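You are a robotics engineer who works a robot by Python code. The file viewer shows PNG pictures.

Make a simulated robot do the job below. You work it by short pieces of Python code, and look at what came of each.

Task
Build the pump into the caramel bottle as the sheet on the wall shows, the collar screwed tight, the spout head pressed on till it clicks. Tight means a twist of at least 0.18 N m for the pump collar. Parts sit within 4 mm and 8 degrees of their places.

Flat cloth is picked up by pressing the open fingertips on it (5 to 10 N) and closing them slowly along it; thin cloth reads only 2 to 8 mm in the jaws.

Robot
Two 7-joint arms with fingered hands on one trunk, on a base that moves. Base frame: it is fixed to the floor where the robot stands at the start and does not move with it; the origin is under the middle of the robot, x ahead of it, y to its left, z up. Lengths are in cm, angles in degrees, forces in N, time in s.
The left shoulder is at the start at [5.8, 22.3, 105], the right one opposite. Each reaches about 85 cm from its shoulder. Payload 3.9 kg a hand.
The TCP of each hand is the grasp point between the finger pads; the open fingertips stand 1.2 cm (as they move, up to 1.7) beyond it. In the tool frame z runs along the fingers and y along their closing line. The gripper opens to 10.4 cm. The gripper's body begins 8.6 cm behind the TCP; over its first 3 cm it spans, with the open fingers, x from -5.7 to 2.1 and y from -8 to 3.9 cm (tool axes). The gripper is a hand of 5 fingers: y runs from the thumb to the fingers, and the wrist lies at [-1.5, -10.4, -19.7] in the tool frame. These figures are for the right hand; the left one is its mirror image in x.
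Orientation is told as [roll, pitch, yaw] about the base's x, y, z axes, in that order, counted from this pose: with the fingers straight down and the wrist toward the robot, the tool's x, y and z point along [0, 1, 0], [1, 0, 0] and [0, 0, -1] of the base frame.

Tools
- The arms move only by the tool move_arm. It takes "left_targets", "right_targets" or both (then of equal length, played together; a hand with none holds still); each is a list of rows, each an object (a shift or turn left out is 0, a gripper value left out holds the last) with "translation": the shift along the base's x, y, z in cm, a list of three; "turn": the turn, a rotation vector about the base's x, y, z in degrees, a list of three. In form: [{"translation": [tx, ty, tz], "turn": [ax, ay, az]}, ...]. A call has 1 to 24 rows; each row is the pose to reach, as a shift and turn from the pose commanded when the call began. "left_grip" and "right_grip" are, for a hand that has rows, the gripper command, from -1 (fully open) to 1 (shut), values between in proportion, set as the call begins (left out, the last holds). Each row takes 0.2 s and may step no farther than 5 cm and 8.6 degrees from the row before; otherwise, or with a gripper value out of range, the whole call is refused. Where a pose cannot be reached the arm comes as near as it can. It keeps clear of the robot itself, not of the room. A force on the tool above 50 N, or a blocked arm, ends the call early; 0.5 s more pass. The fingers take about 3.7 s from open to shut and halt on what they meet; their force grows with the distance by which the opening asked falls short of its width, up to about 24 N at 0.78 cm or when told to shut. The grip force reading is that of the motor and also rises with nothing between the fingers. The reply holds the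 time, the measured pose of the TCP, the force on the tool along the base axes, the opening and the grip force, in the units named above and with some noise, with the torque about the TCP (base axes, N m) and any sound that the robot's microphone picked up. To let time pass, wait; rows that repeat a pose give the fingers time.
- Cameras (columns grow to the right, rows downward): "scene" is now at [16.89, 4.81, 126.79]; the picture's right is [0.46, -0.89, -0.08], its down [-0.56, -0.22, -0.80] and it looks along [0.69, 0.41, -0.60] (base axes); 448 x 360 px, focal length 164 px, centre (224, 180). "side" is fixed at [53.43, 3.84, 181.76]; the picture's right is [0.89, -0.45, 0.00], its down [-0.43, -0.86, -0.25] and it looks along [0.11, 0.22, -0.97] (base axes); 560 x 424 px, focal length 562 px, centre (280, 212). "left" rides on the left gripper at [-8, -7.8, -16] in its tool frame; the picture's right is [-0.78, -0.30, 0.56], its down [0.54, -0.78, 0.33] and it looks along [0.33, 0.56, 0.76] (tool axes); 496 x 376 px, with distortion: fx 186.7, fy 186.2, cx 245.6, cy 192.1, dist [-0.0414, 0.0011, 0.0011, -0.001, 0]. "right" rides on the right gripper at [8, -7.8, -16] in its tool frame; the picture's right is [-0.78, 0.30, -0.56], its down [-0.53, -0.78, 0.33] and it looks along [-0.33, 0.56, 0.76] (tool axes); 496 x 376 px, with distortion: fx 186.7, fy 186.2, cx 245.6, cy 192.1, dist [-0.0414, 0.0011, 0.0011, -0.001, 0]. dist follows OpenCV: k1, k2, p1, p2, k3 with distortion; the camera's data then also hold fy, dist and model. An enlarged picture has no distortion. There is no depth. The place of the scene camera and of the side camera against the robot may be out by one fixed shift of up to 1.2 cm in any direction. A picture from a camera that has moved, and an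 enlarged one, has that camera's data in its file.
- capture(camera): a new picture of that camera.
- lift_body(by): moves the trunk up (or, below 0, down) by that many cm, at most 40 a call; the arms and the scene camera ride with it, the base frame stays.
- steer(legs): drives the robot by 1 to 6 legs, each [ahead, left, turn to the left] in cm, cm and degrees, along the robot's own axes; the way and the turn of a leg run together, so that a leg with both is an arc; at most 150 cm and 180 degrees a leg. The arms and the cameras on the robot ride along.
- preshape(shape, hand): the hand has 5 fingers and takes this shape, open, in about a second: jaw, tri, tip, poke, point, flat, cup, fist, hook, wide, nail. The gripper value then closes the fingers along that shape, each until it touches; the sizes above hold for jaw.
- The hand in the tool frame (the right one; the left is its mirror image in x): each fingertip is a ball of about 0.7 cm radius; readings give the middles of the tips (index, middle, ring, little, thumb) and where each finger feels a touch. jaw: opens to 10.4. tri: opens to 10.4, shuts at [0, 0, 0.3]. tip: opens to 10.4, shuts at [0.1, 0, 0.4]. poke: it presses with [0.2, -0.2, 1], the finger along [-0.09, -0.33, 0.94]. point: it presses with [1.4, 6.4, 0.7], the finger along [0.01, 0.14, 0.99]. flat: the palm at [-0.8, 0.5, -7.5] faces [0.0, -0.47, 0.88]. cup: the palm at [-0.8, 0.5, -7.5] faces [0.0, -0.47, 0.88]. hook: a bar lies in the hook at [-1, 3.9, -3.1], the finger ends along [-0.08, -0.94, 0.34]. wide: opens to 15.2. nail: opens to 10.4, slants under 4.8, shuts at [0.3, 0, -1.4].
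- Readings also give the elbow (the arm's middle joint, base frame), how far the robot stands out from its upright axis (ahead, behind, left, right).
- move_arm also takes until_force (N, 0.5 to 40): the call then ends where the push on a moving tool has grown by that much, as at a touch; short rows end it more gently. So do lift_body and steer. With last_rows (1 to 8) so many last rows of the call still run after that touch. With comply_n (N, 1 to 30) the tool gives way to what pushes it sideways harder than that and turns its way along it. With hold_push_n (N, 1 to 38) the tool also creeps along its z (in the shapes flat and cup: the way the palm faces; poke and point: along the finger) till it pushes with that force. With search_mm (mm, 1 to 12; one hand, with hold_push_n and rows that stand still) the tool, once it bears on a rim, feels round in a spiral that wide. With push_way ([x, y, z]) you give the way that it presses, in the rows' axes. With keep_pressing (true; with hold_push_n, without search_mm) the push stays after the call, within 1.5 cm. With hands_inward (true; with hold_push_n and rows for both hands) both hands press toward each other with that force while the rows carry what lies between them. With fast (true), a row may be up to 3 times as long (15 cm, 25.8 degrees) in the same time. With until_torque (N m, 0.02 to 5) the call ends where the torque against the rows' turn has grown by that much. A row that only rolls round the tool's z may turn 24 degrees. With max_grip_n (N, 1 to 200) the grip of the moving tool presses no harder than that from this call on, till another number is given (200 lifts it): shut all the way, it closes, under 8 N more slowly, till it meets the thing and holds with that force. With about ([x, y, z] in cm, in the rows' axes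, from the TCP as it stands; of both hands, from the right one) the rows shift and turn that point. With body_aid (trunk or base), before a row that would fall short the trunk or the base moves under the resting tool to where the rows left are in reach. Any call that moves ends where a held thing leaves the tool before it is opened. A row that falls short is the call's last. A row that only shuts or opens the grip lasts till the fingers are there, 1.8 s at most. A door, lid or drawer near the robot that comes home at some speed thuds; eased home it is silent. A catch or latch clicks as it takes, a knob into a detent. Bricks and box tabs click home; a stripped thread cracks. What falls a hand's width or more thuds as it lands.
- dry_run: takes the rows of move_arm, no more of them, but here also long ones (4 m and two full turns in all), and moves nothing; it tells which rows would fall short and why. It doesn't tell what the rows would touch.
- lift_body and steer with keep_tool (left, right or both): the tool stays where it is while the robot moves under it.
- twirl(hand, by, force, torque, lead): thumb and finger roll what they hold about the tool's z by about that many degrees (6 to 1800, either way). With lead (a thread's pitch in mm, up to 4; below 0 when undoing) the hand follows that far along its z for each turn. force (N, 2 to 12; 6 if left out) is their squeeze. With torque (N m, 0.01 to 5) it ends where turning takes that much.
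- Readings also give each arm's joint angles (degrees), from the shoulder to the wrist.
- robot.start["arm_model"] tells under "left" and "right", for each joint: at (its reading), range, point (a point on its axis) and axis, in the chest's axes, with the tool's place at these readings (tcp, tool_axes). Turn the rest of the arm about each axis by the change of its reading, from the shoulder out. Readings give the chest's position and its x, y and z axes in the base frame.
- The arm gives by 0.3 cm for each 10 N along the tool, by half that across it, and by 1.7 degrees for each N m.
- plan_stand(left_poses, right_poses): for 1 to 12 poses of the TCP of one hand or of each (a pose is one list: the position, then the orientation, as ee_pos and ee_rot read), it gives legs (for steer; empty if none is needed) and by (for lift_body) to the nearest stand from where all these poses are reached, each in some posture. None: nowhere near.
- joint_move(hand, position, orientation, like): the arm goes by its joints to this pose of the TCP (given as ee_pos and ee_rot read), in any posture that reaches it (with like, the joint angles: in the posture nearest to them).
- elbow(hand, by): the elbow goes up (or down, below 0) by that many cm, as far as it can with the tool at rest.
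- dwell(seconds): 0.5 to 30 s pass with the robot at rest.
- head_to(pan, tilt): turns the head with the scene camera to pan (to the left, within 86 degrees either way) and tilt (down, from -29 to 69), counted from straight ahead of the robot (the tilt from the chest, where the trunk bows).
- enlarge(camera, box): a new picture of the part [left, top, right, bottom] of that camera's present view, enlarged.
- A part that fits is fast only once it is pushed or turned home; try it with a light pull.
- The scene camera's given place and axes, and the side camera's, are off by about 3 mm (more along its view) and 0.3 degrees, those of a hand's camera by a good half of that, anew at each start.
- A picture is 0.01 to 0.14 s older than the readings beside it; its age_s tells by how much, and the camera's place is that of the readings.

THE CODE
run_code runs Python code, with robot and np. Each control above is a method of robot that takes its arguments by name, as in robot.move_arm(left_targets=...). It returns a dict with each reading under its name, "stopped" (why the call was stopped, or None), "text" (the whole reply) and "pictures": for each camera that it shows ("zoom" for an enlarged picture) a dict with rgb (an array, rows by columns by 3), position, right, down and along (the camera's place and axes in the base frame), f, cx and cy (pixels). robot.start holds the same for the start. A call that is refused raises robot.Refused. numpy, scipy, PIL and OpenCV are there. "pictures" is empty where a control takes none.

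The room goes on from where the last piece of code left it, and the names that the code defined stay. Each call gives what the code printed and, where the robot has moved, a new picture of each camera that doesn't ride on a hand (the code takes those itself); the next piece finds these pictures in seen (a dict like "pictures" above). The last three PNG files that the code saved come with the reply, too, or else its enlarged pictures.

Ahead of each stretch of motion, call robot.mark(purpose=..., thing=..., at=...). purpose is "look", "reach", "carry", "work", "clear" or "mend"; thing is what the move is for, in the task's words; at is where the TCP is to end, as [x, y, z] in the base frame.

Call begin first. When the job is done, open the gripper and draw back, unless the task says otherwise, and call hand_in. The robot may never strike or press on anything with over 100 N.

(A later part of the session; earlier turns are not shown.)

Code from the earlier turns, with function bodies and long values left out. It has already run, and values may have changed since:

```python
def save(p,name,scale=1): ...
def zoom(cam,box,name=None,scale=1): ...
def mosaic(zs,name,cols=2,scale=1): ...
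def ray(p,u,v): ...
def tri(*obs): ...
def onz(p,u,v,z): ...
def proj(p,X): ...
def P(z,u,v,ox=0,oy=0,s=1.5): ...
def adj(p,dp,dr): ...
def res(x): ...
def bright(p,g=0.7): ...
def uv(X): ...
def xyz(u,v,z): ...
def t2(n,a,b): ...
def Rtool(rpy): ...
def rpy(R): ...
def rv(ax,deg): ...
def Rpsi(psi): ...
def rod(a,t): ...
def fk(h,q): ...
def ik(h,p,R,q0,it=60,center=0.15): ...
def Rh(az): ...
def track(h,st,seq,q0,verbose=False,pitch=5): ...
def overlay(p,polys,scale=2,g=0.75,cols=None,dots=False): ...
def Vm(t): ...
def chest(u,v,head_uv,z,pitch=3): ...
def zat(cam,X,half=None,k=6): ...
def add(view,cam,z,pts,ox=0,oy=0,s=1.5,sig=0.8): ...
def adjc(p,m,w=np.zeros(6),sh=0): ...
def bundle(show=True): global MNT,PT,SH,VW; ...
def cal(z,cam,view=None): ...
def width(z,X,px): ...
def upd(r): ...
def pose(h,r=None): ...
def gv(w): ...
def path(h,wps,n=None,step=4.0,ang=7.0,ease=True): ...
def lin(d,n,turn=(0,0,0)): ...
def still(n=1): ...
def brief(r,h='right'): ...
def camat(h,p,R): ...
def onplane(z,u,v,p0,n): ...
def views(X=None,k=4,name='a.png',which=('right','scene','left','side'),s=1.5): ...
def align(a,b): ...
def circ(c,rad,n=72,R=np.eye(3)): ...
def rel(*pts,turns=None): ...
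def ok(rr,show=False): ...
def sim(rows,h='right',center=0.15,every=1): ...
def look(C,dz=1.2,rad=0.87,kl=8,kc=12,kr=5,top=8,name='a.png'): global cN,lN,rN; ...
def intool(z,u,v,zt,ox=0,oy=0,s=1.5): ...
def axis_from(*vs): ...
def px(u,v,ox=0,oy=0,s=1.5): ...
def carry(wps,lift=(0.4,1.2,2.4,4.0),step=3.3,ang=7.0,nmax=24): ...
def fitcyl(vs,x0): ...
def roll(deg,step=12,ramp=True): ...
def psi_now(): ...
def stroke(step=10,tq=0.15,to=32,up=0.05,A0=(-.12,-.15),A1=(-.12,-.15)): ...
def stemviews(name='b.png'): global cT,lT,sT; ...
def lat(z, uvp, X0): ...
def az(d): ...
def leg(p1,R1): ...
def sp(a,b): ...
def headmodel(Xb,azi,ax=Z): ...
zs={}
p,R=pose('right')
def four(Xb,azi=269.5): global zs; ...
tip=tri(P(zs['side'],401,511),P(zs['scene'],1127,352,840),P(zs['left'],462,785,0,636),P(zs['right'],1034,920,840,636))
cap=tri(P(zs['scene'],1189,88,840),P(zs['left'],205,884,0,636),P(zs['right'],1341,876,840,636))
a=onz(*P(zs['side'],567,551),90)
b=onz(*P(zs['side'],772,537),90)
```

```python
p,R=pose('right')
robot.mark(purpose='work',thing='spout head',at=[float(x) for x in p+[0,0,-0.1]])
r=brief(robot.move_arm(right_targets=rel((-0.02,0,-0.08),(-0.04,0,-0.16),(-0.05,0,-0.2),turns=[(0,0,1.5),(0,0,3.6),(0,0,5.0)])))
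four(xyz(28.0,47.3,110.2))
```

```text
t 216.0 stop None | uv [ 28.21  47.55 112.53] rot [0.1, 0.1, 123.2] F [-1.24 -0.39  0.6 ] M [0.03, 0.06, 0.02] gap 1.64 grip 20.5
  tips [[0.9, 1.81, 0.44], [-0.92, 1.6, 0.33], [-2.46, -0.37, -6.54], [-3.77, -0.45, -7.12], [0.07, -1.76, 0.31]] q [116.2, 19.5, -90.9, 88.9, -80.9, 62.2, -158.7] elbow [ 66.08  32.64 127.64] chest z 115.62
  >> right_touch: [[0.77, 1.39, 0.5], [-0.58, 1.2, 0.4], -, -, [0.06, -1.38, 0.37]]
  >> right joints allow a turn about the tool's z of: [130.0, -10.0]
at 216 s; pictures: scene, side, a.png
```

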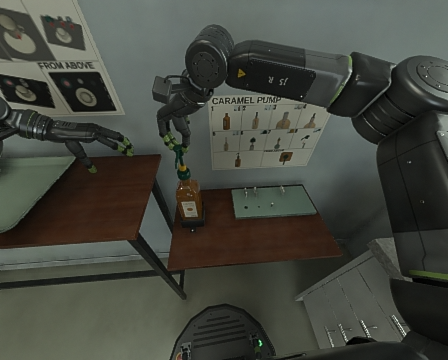

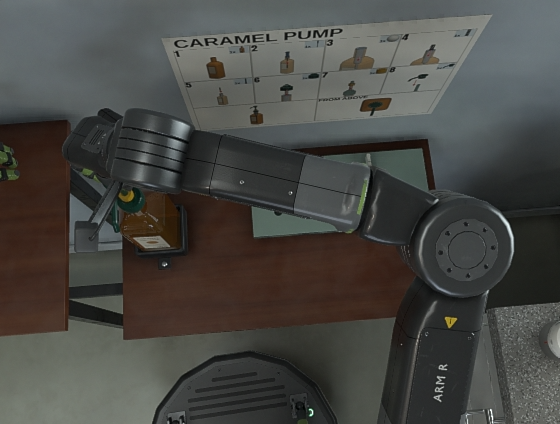

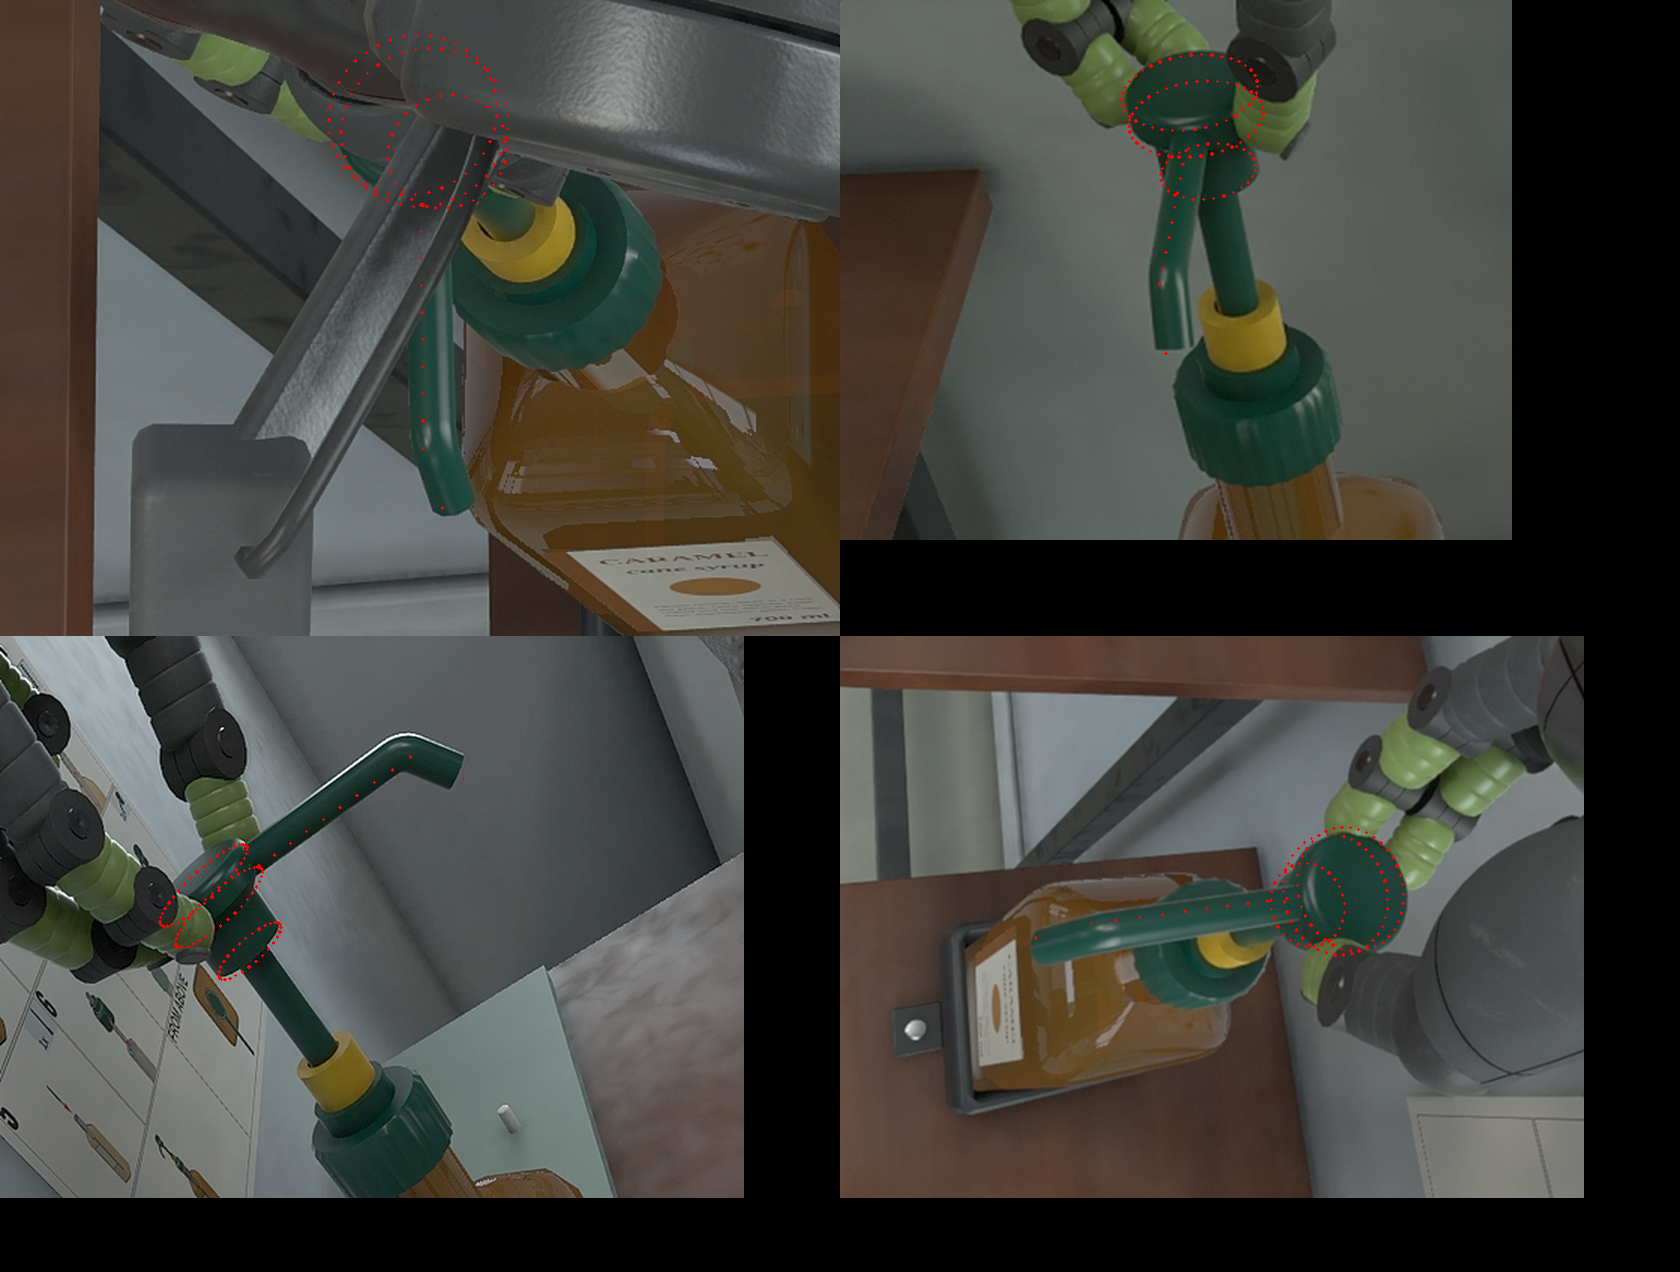

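```python
p,R=pose('right')
robot.mark(purpose='clear',thing='spout head',at=[float(x) for x in xyz(44,39,121)])
r=brief(robot.move_arm(right_targets=still(1),right_grip=gv(5.0)))
four(xyz(28.0,47.3,110.2))
```

```text
t 217.9 stop None | uv [ 28.25  47.54 112.51] rot [0.1, 0.2, 123.3] F [0.63 0.58 0.7 ] M [0.01, 0.0, 0.01] gap 5.01 grip 0.1
  tips [[0.83, 3.22, 0.42], [-0.84, 3.18, 0.38], [-2.54, -0.55, -5.73], [-3.62, -0.95, -6.25], [-0.03, -3.29, 0.34]] q [116.3, 19.5, -90.9, 88.9, -80.9, 62.3, -158.7] elbow [ 66.08  32.64 127.64] chest z 115.62
  >> right_mean force: [0.15, 0.14, 0.37]
  >> right joints allow a turn about the tool's z of: [130.0, -10.0]
at 218 s; pictures: scene, side, a.png
```

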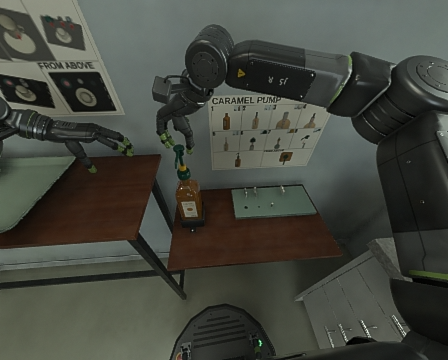

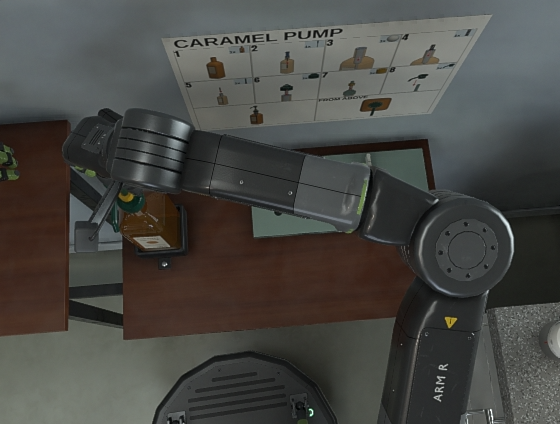

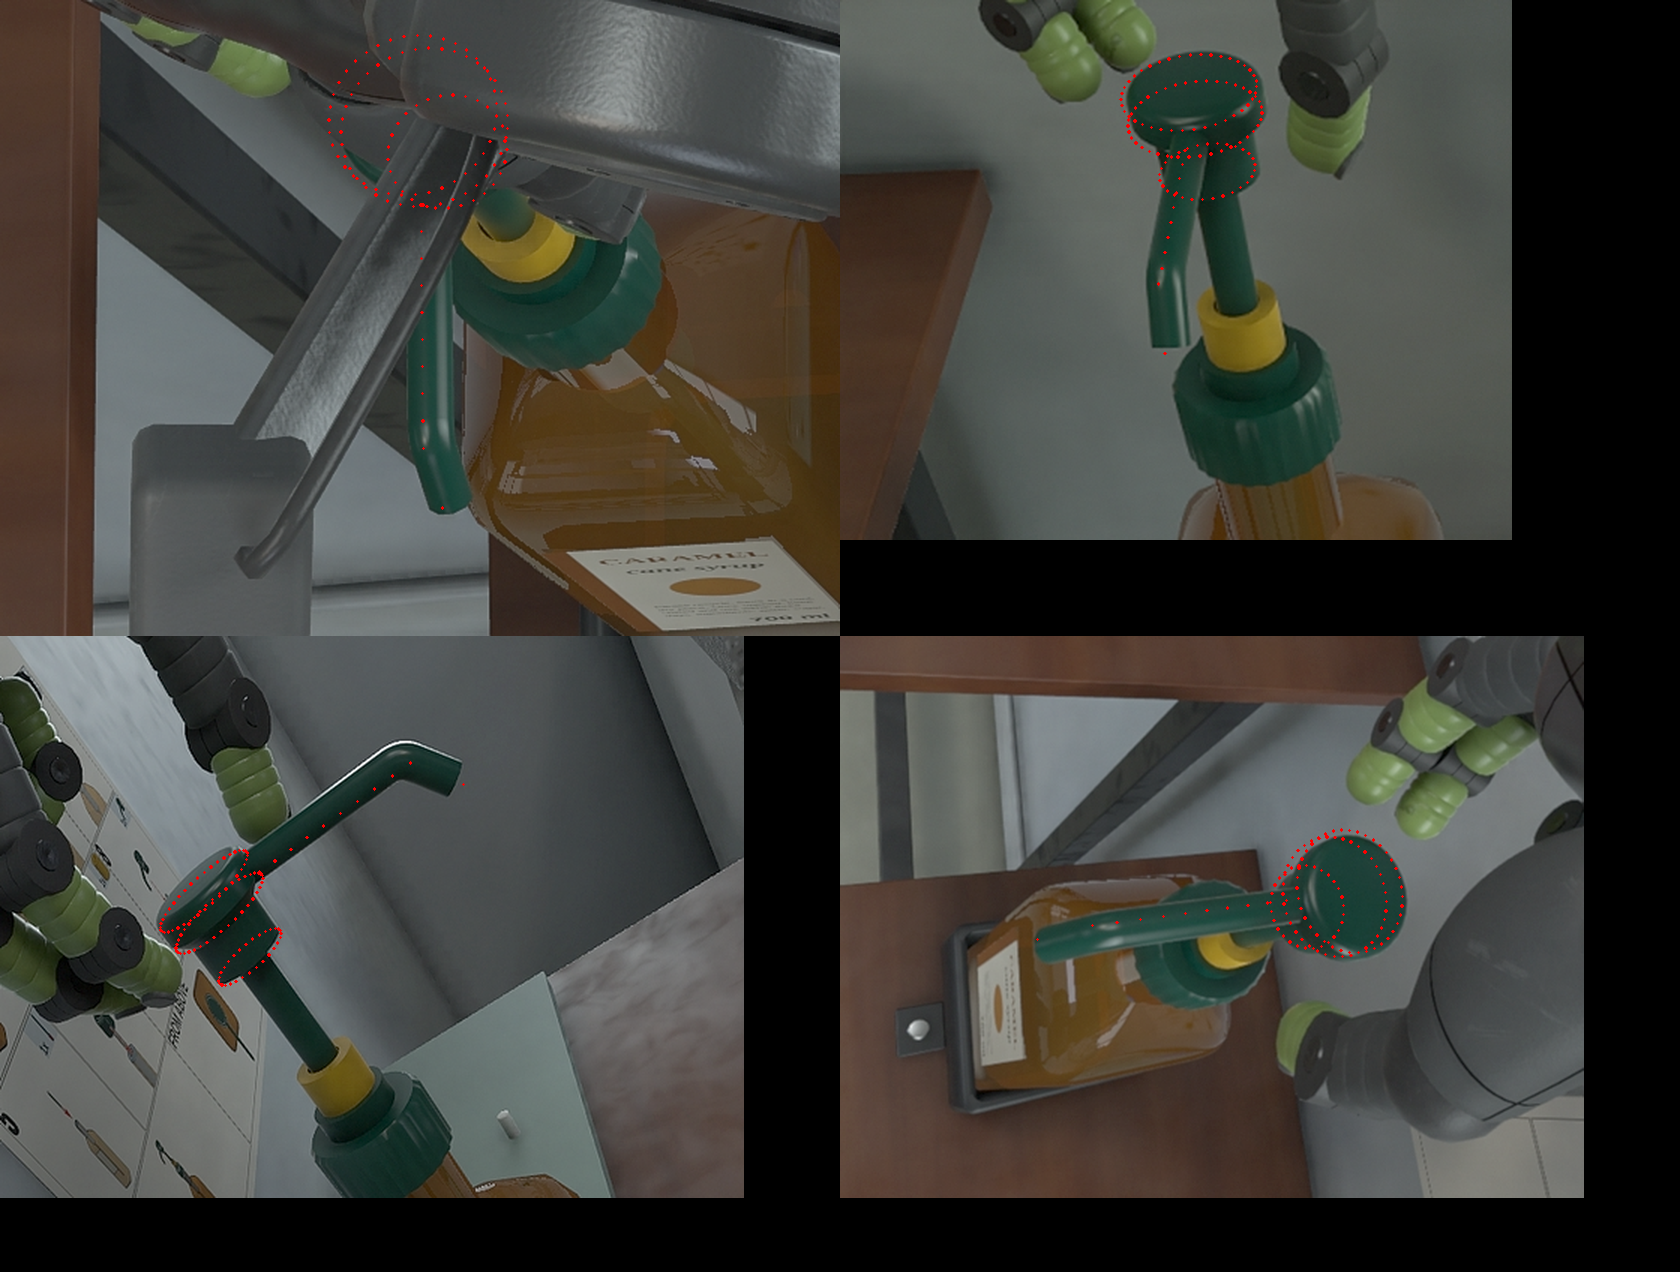

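```python
rows=rel((0,0,0.8),(0,0,2.3),(0.3,0,4.0),(1.6,-0.3,5.6),(4,-1,6.6),(7.2,-1.9,7),(10.5,-2.8,7),(13.3,-3.5,7),(15,-4,7),
         turns=[(0,0,0),(0,0,0),(0,0,0),(0,0,-2),(0,0,-6),(0,0,-11),(0,0,-16),(0,0,-20),(0,0,-22)])
d=robot.dry_run(right_targets=rows);print(d['text'])
if ok(rows):
    p,R=pose('right')
    robot.mark(purpose='clear',thing='spout head',at=[float(x) for x in p+xyz(15,-4,7)])
    r=brief(robot.move_arm(right_targets=rows,right_grip=-1))
    Cc=xyz(28,45,106)
    zs={'side':cal(zat('side',Cc,k=4),'side',0),'scene':cal(zat('scene',Cc,k=5),'scene',1),'left':cal(zat('left',Cc,k=3),'left',2),'sheet':zoom('side',[150,5,500,140])}
    mosaic([overlay(z,[],1.5,dots=True) for z in zs.values()],'a.png',2)
```

```text
every row is in reach
right fingertips at the last pose, as now bent (base frame): [[55.0, 27.2, 119.1], [56.6, 27.5, 119.1], [58.9, 24.1, 125.2], [60.1, 24.0, 125.7], [57.0, 21.0, 119.2]]
t 220.4 stop None | uv [ 43.21  43.41 119.45] rot [0.0, 0.2, 101.1] F [-0.02  0.85  0.  ] M [-0.01, 0.01, 0.04] gap 10.29 grip 0.1
  tips [[0.94, 5.68, 0.39], [-0.88, 5.94, 0.47], [-2.46, -0.73, -5.51], [-3.62, -0.95, -6.25], [-0.02, -5.97, 0.22]] q [130.6, 41.1, -91.7, 106.5, -79.2, 74.6, -139.9] elbow [ 77.36  25.   131.33] chest z 115.64
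  >> right joints allow a turn about the tool's z of: [140.0, -20.0]
at 220 s; pictures: scene, side, a.png
```

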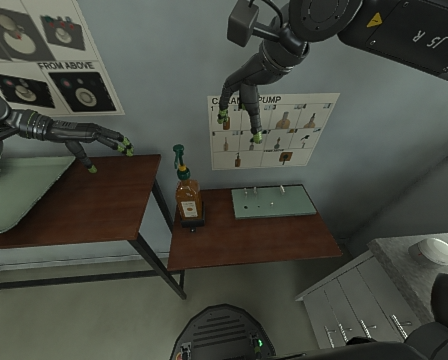

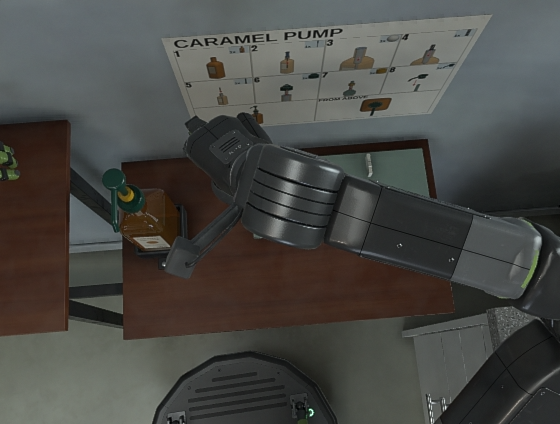

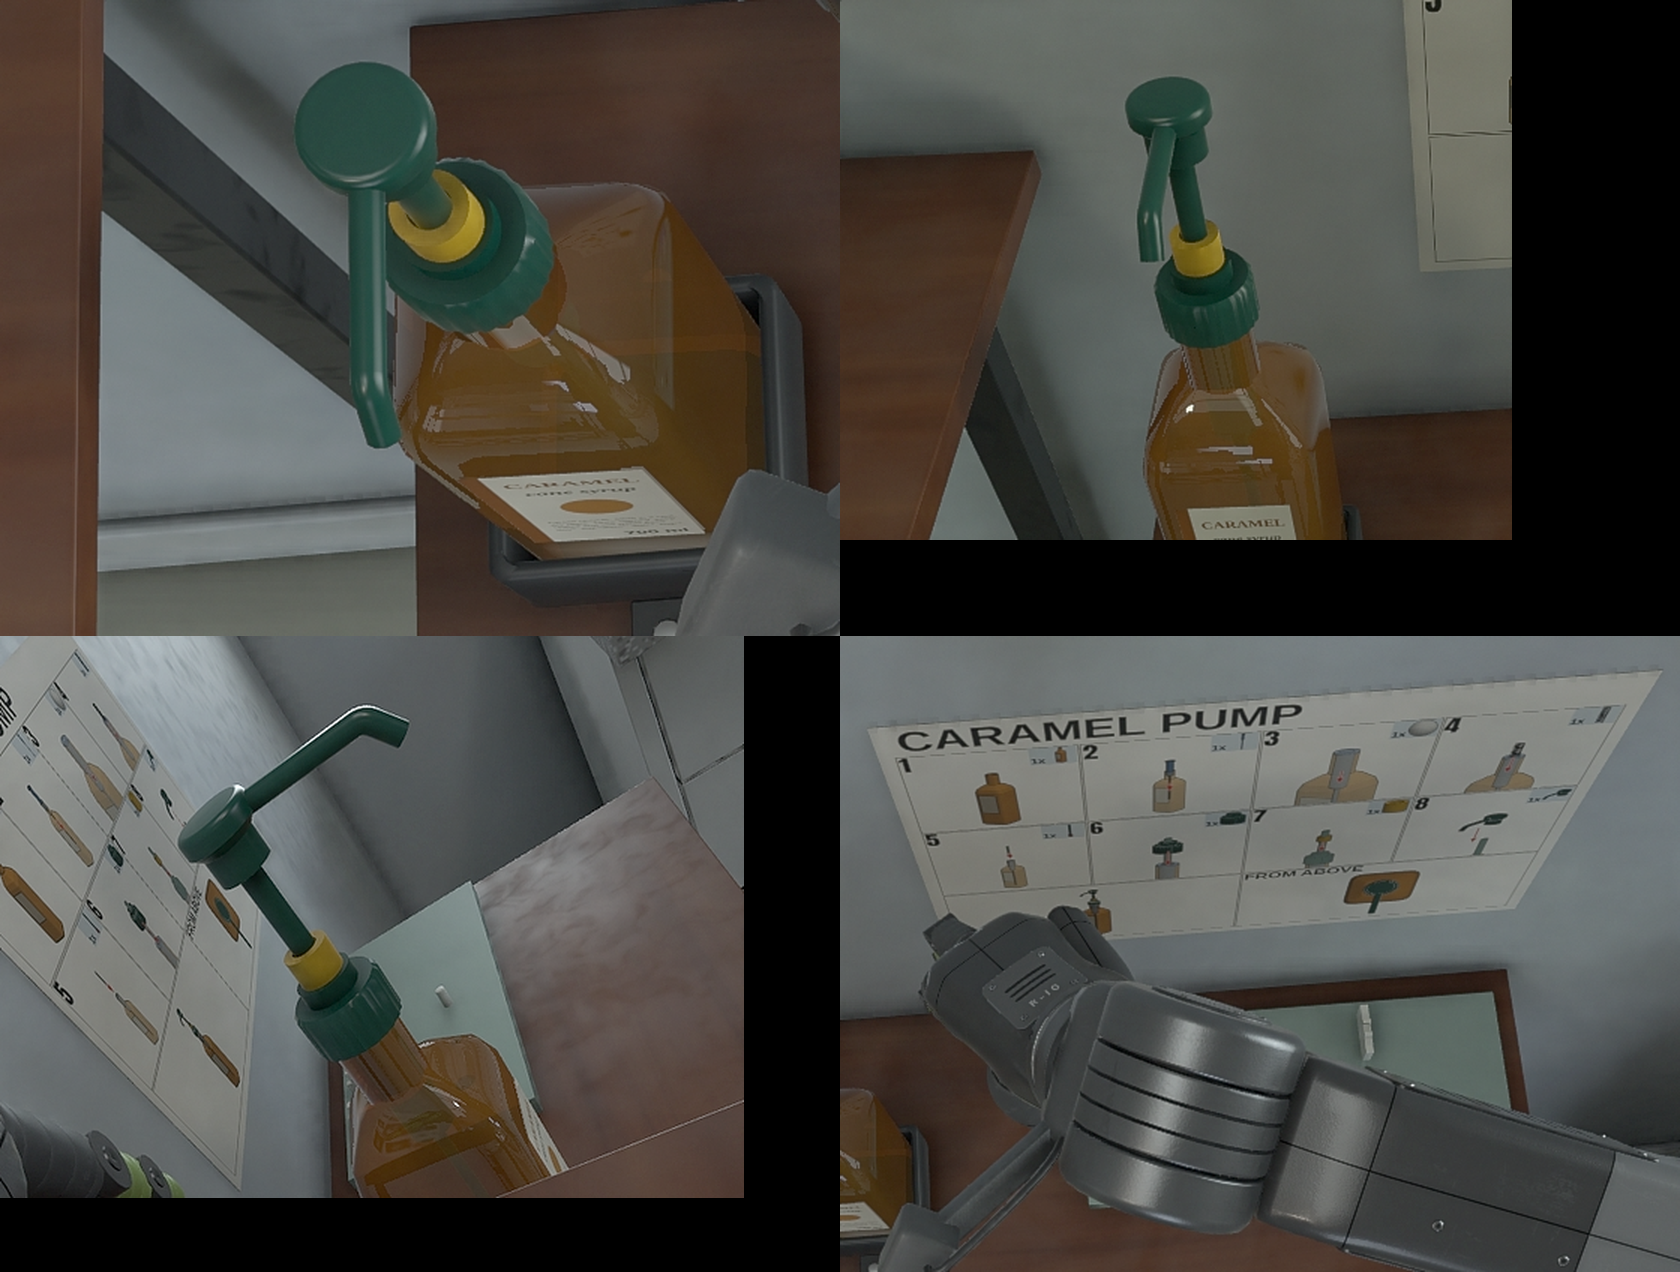

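```python
tip=tri(P(zs['side'],382,440),P(zs['scene'],1152,260,840),P(zs['left'],403,735,0,636))
cap=tri(P(zs['side'],362,121),P(zs['scene'],1168,98,840),P(zs['left'],210,818,0,636))
print(uv(tip[0]),tip[1],uv(cap[0]),cap[1],'spout az',az(tip[0]-cap[0]))
a=onz(*P(zs['side'],478,478),90);b=onz(*P(zs['side'],642,467),90);print('label',az(b-a))
q=[zoom('scene',[205,135,280,185]),zoom('scene',[225,165,325,235]),zoom('scene',[205,85,345,175]),zat('right',xyz(28,47,104),k=3)]
mosaic([overlay(z,[],1.5) for z in q],'a.png',2)
```

```text
[ 28.07  40.71 110.7 ] [0.05 0.01 0.06] [ 28.16  47.41 112.42] [0.03 0.03 0.03] spout az 269.19775860997396
label 359.2601399517803
at 220 s; pictures: a.png
```

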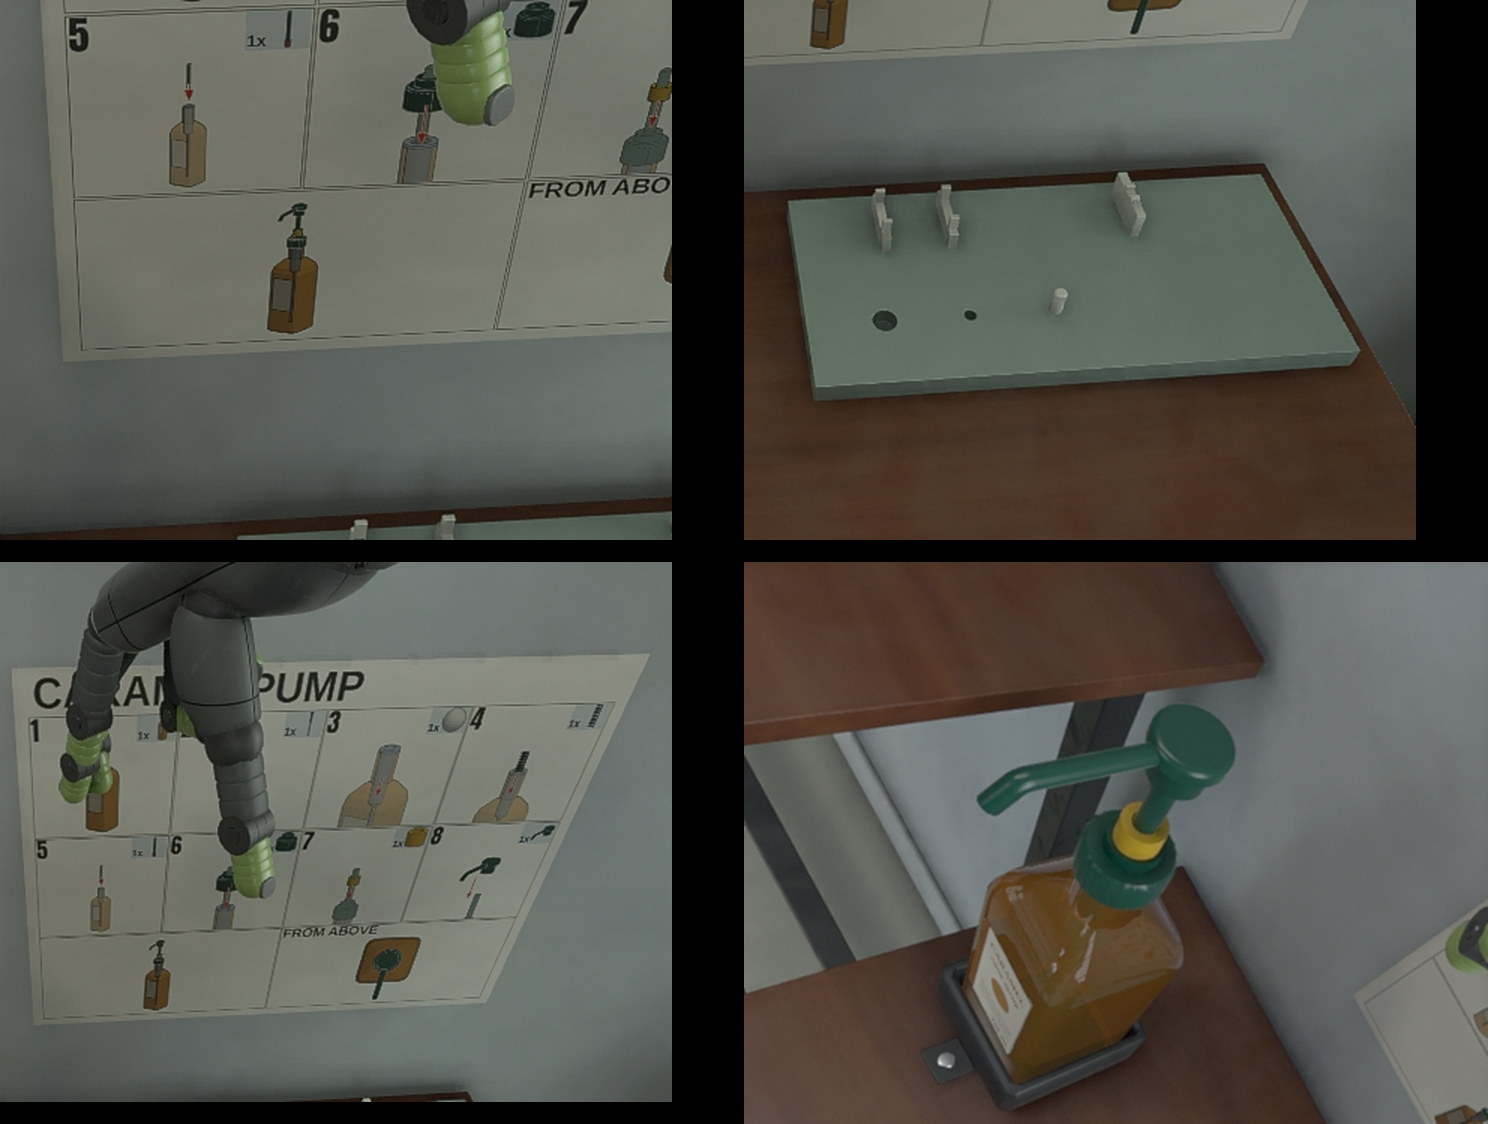

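Request:
hand_in()

```text
Handed in.
```

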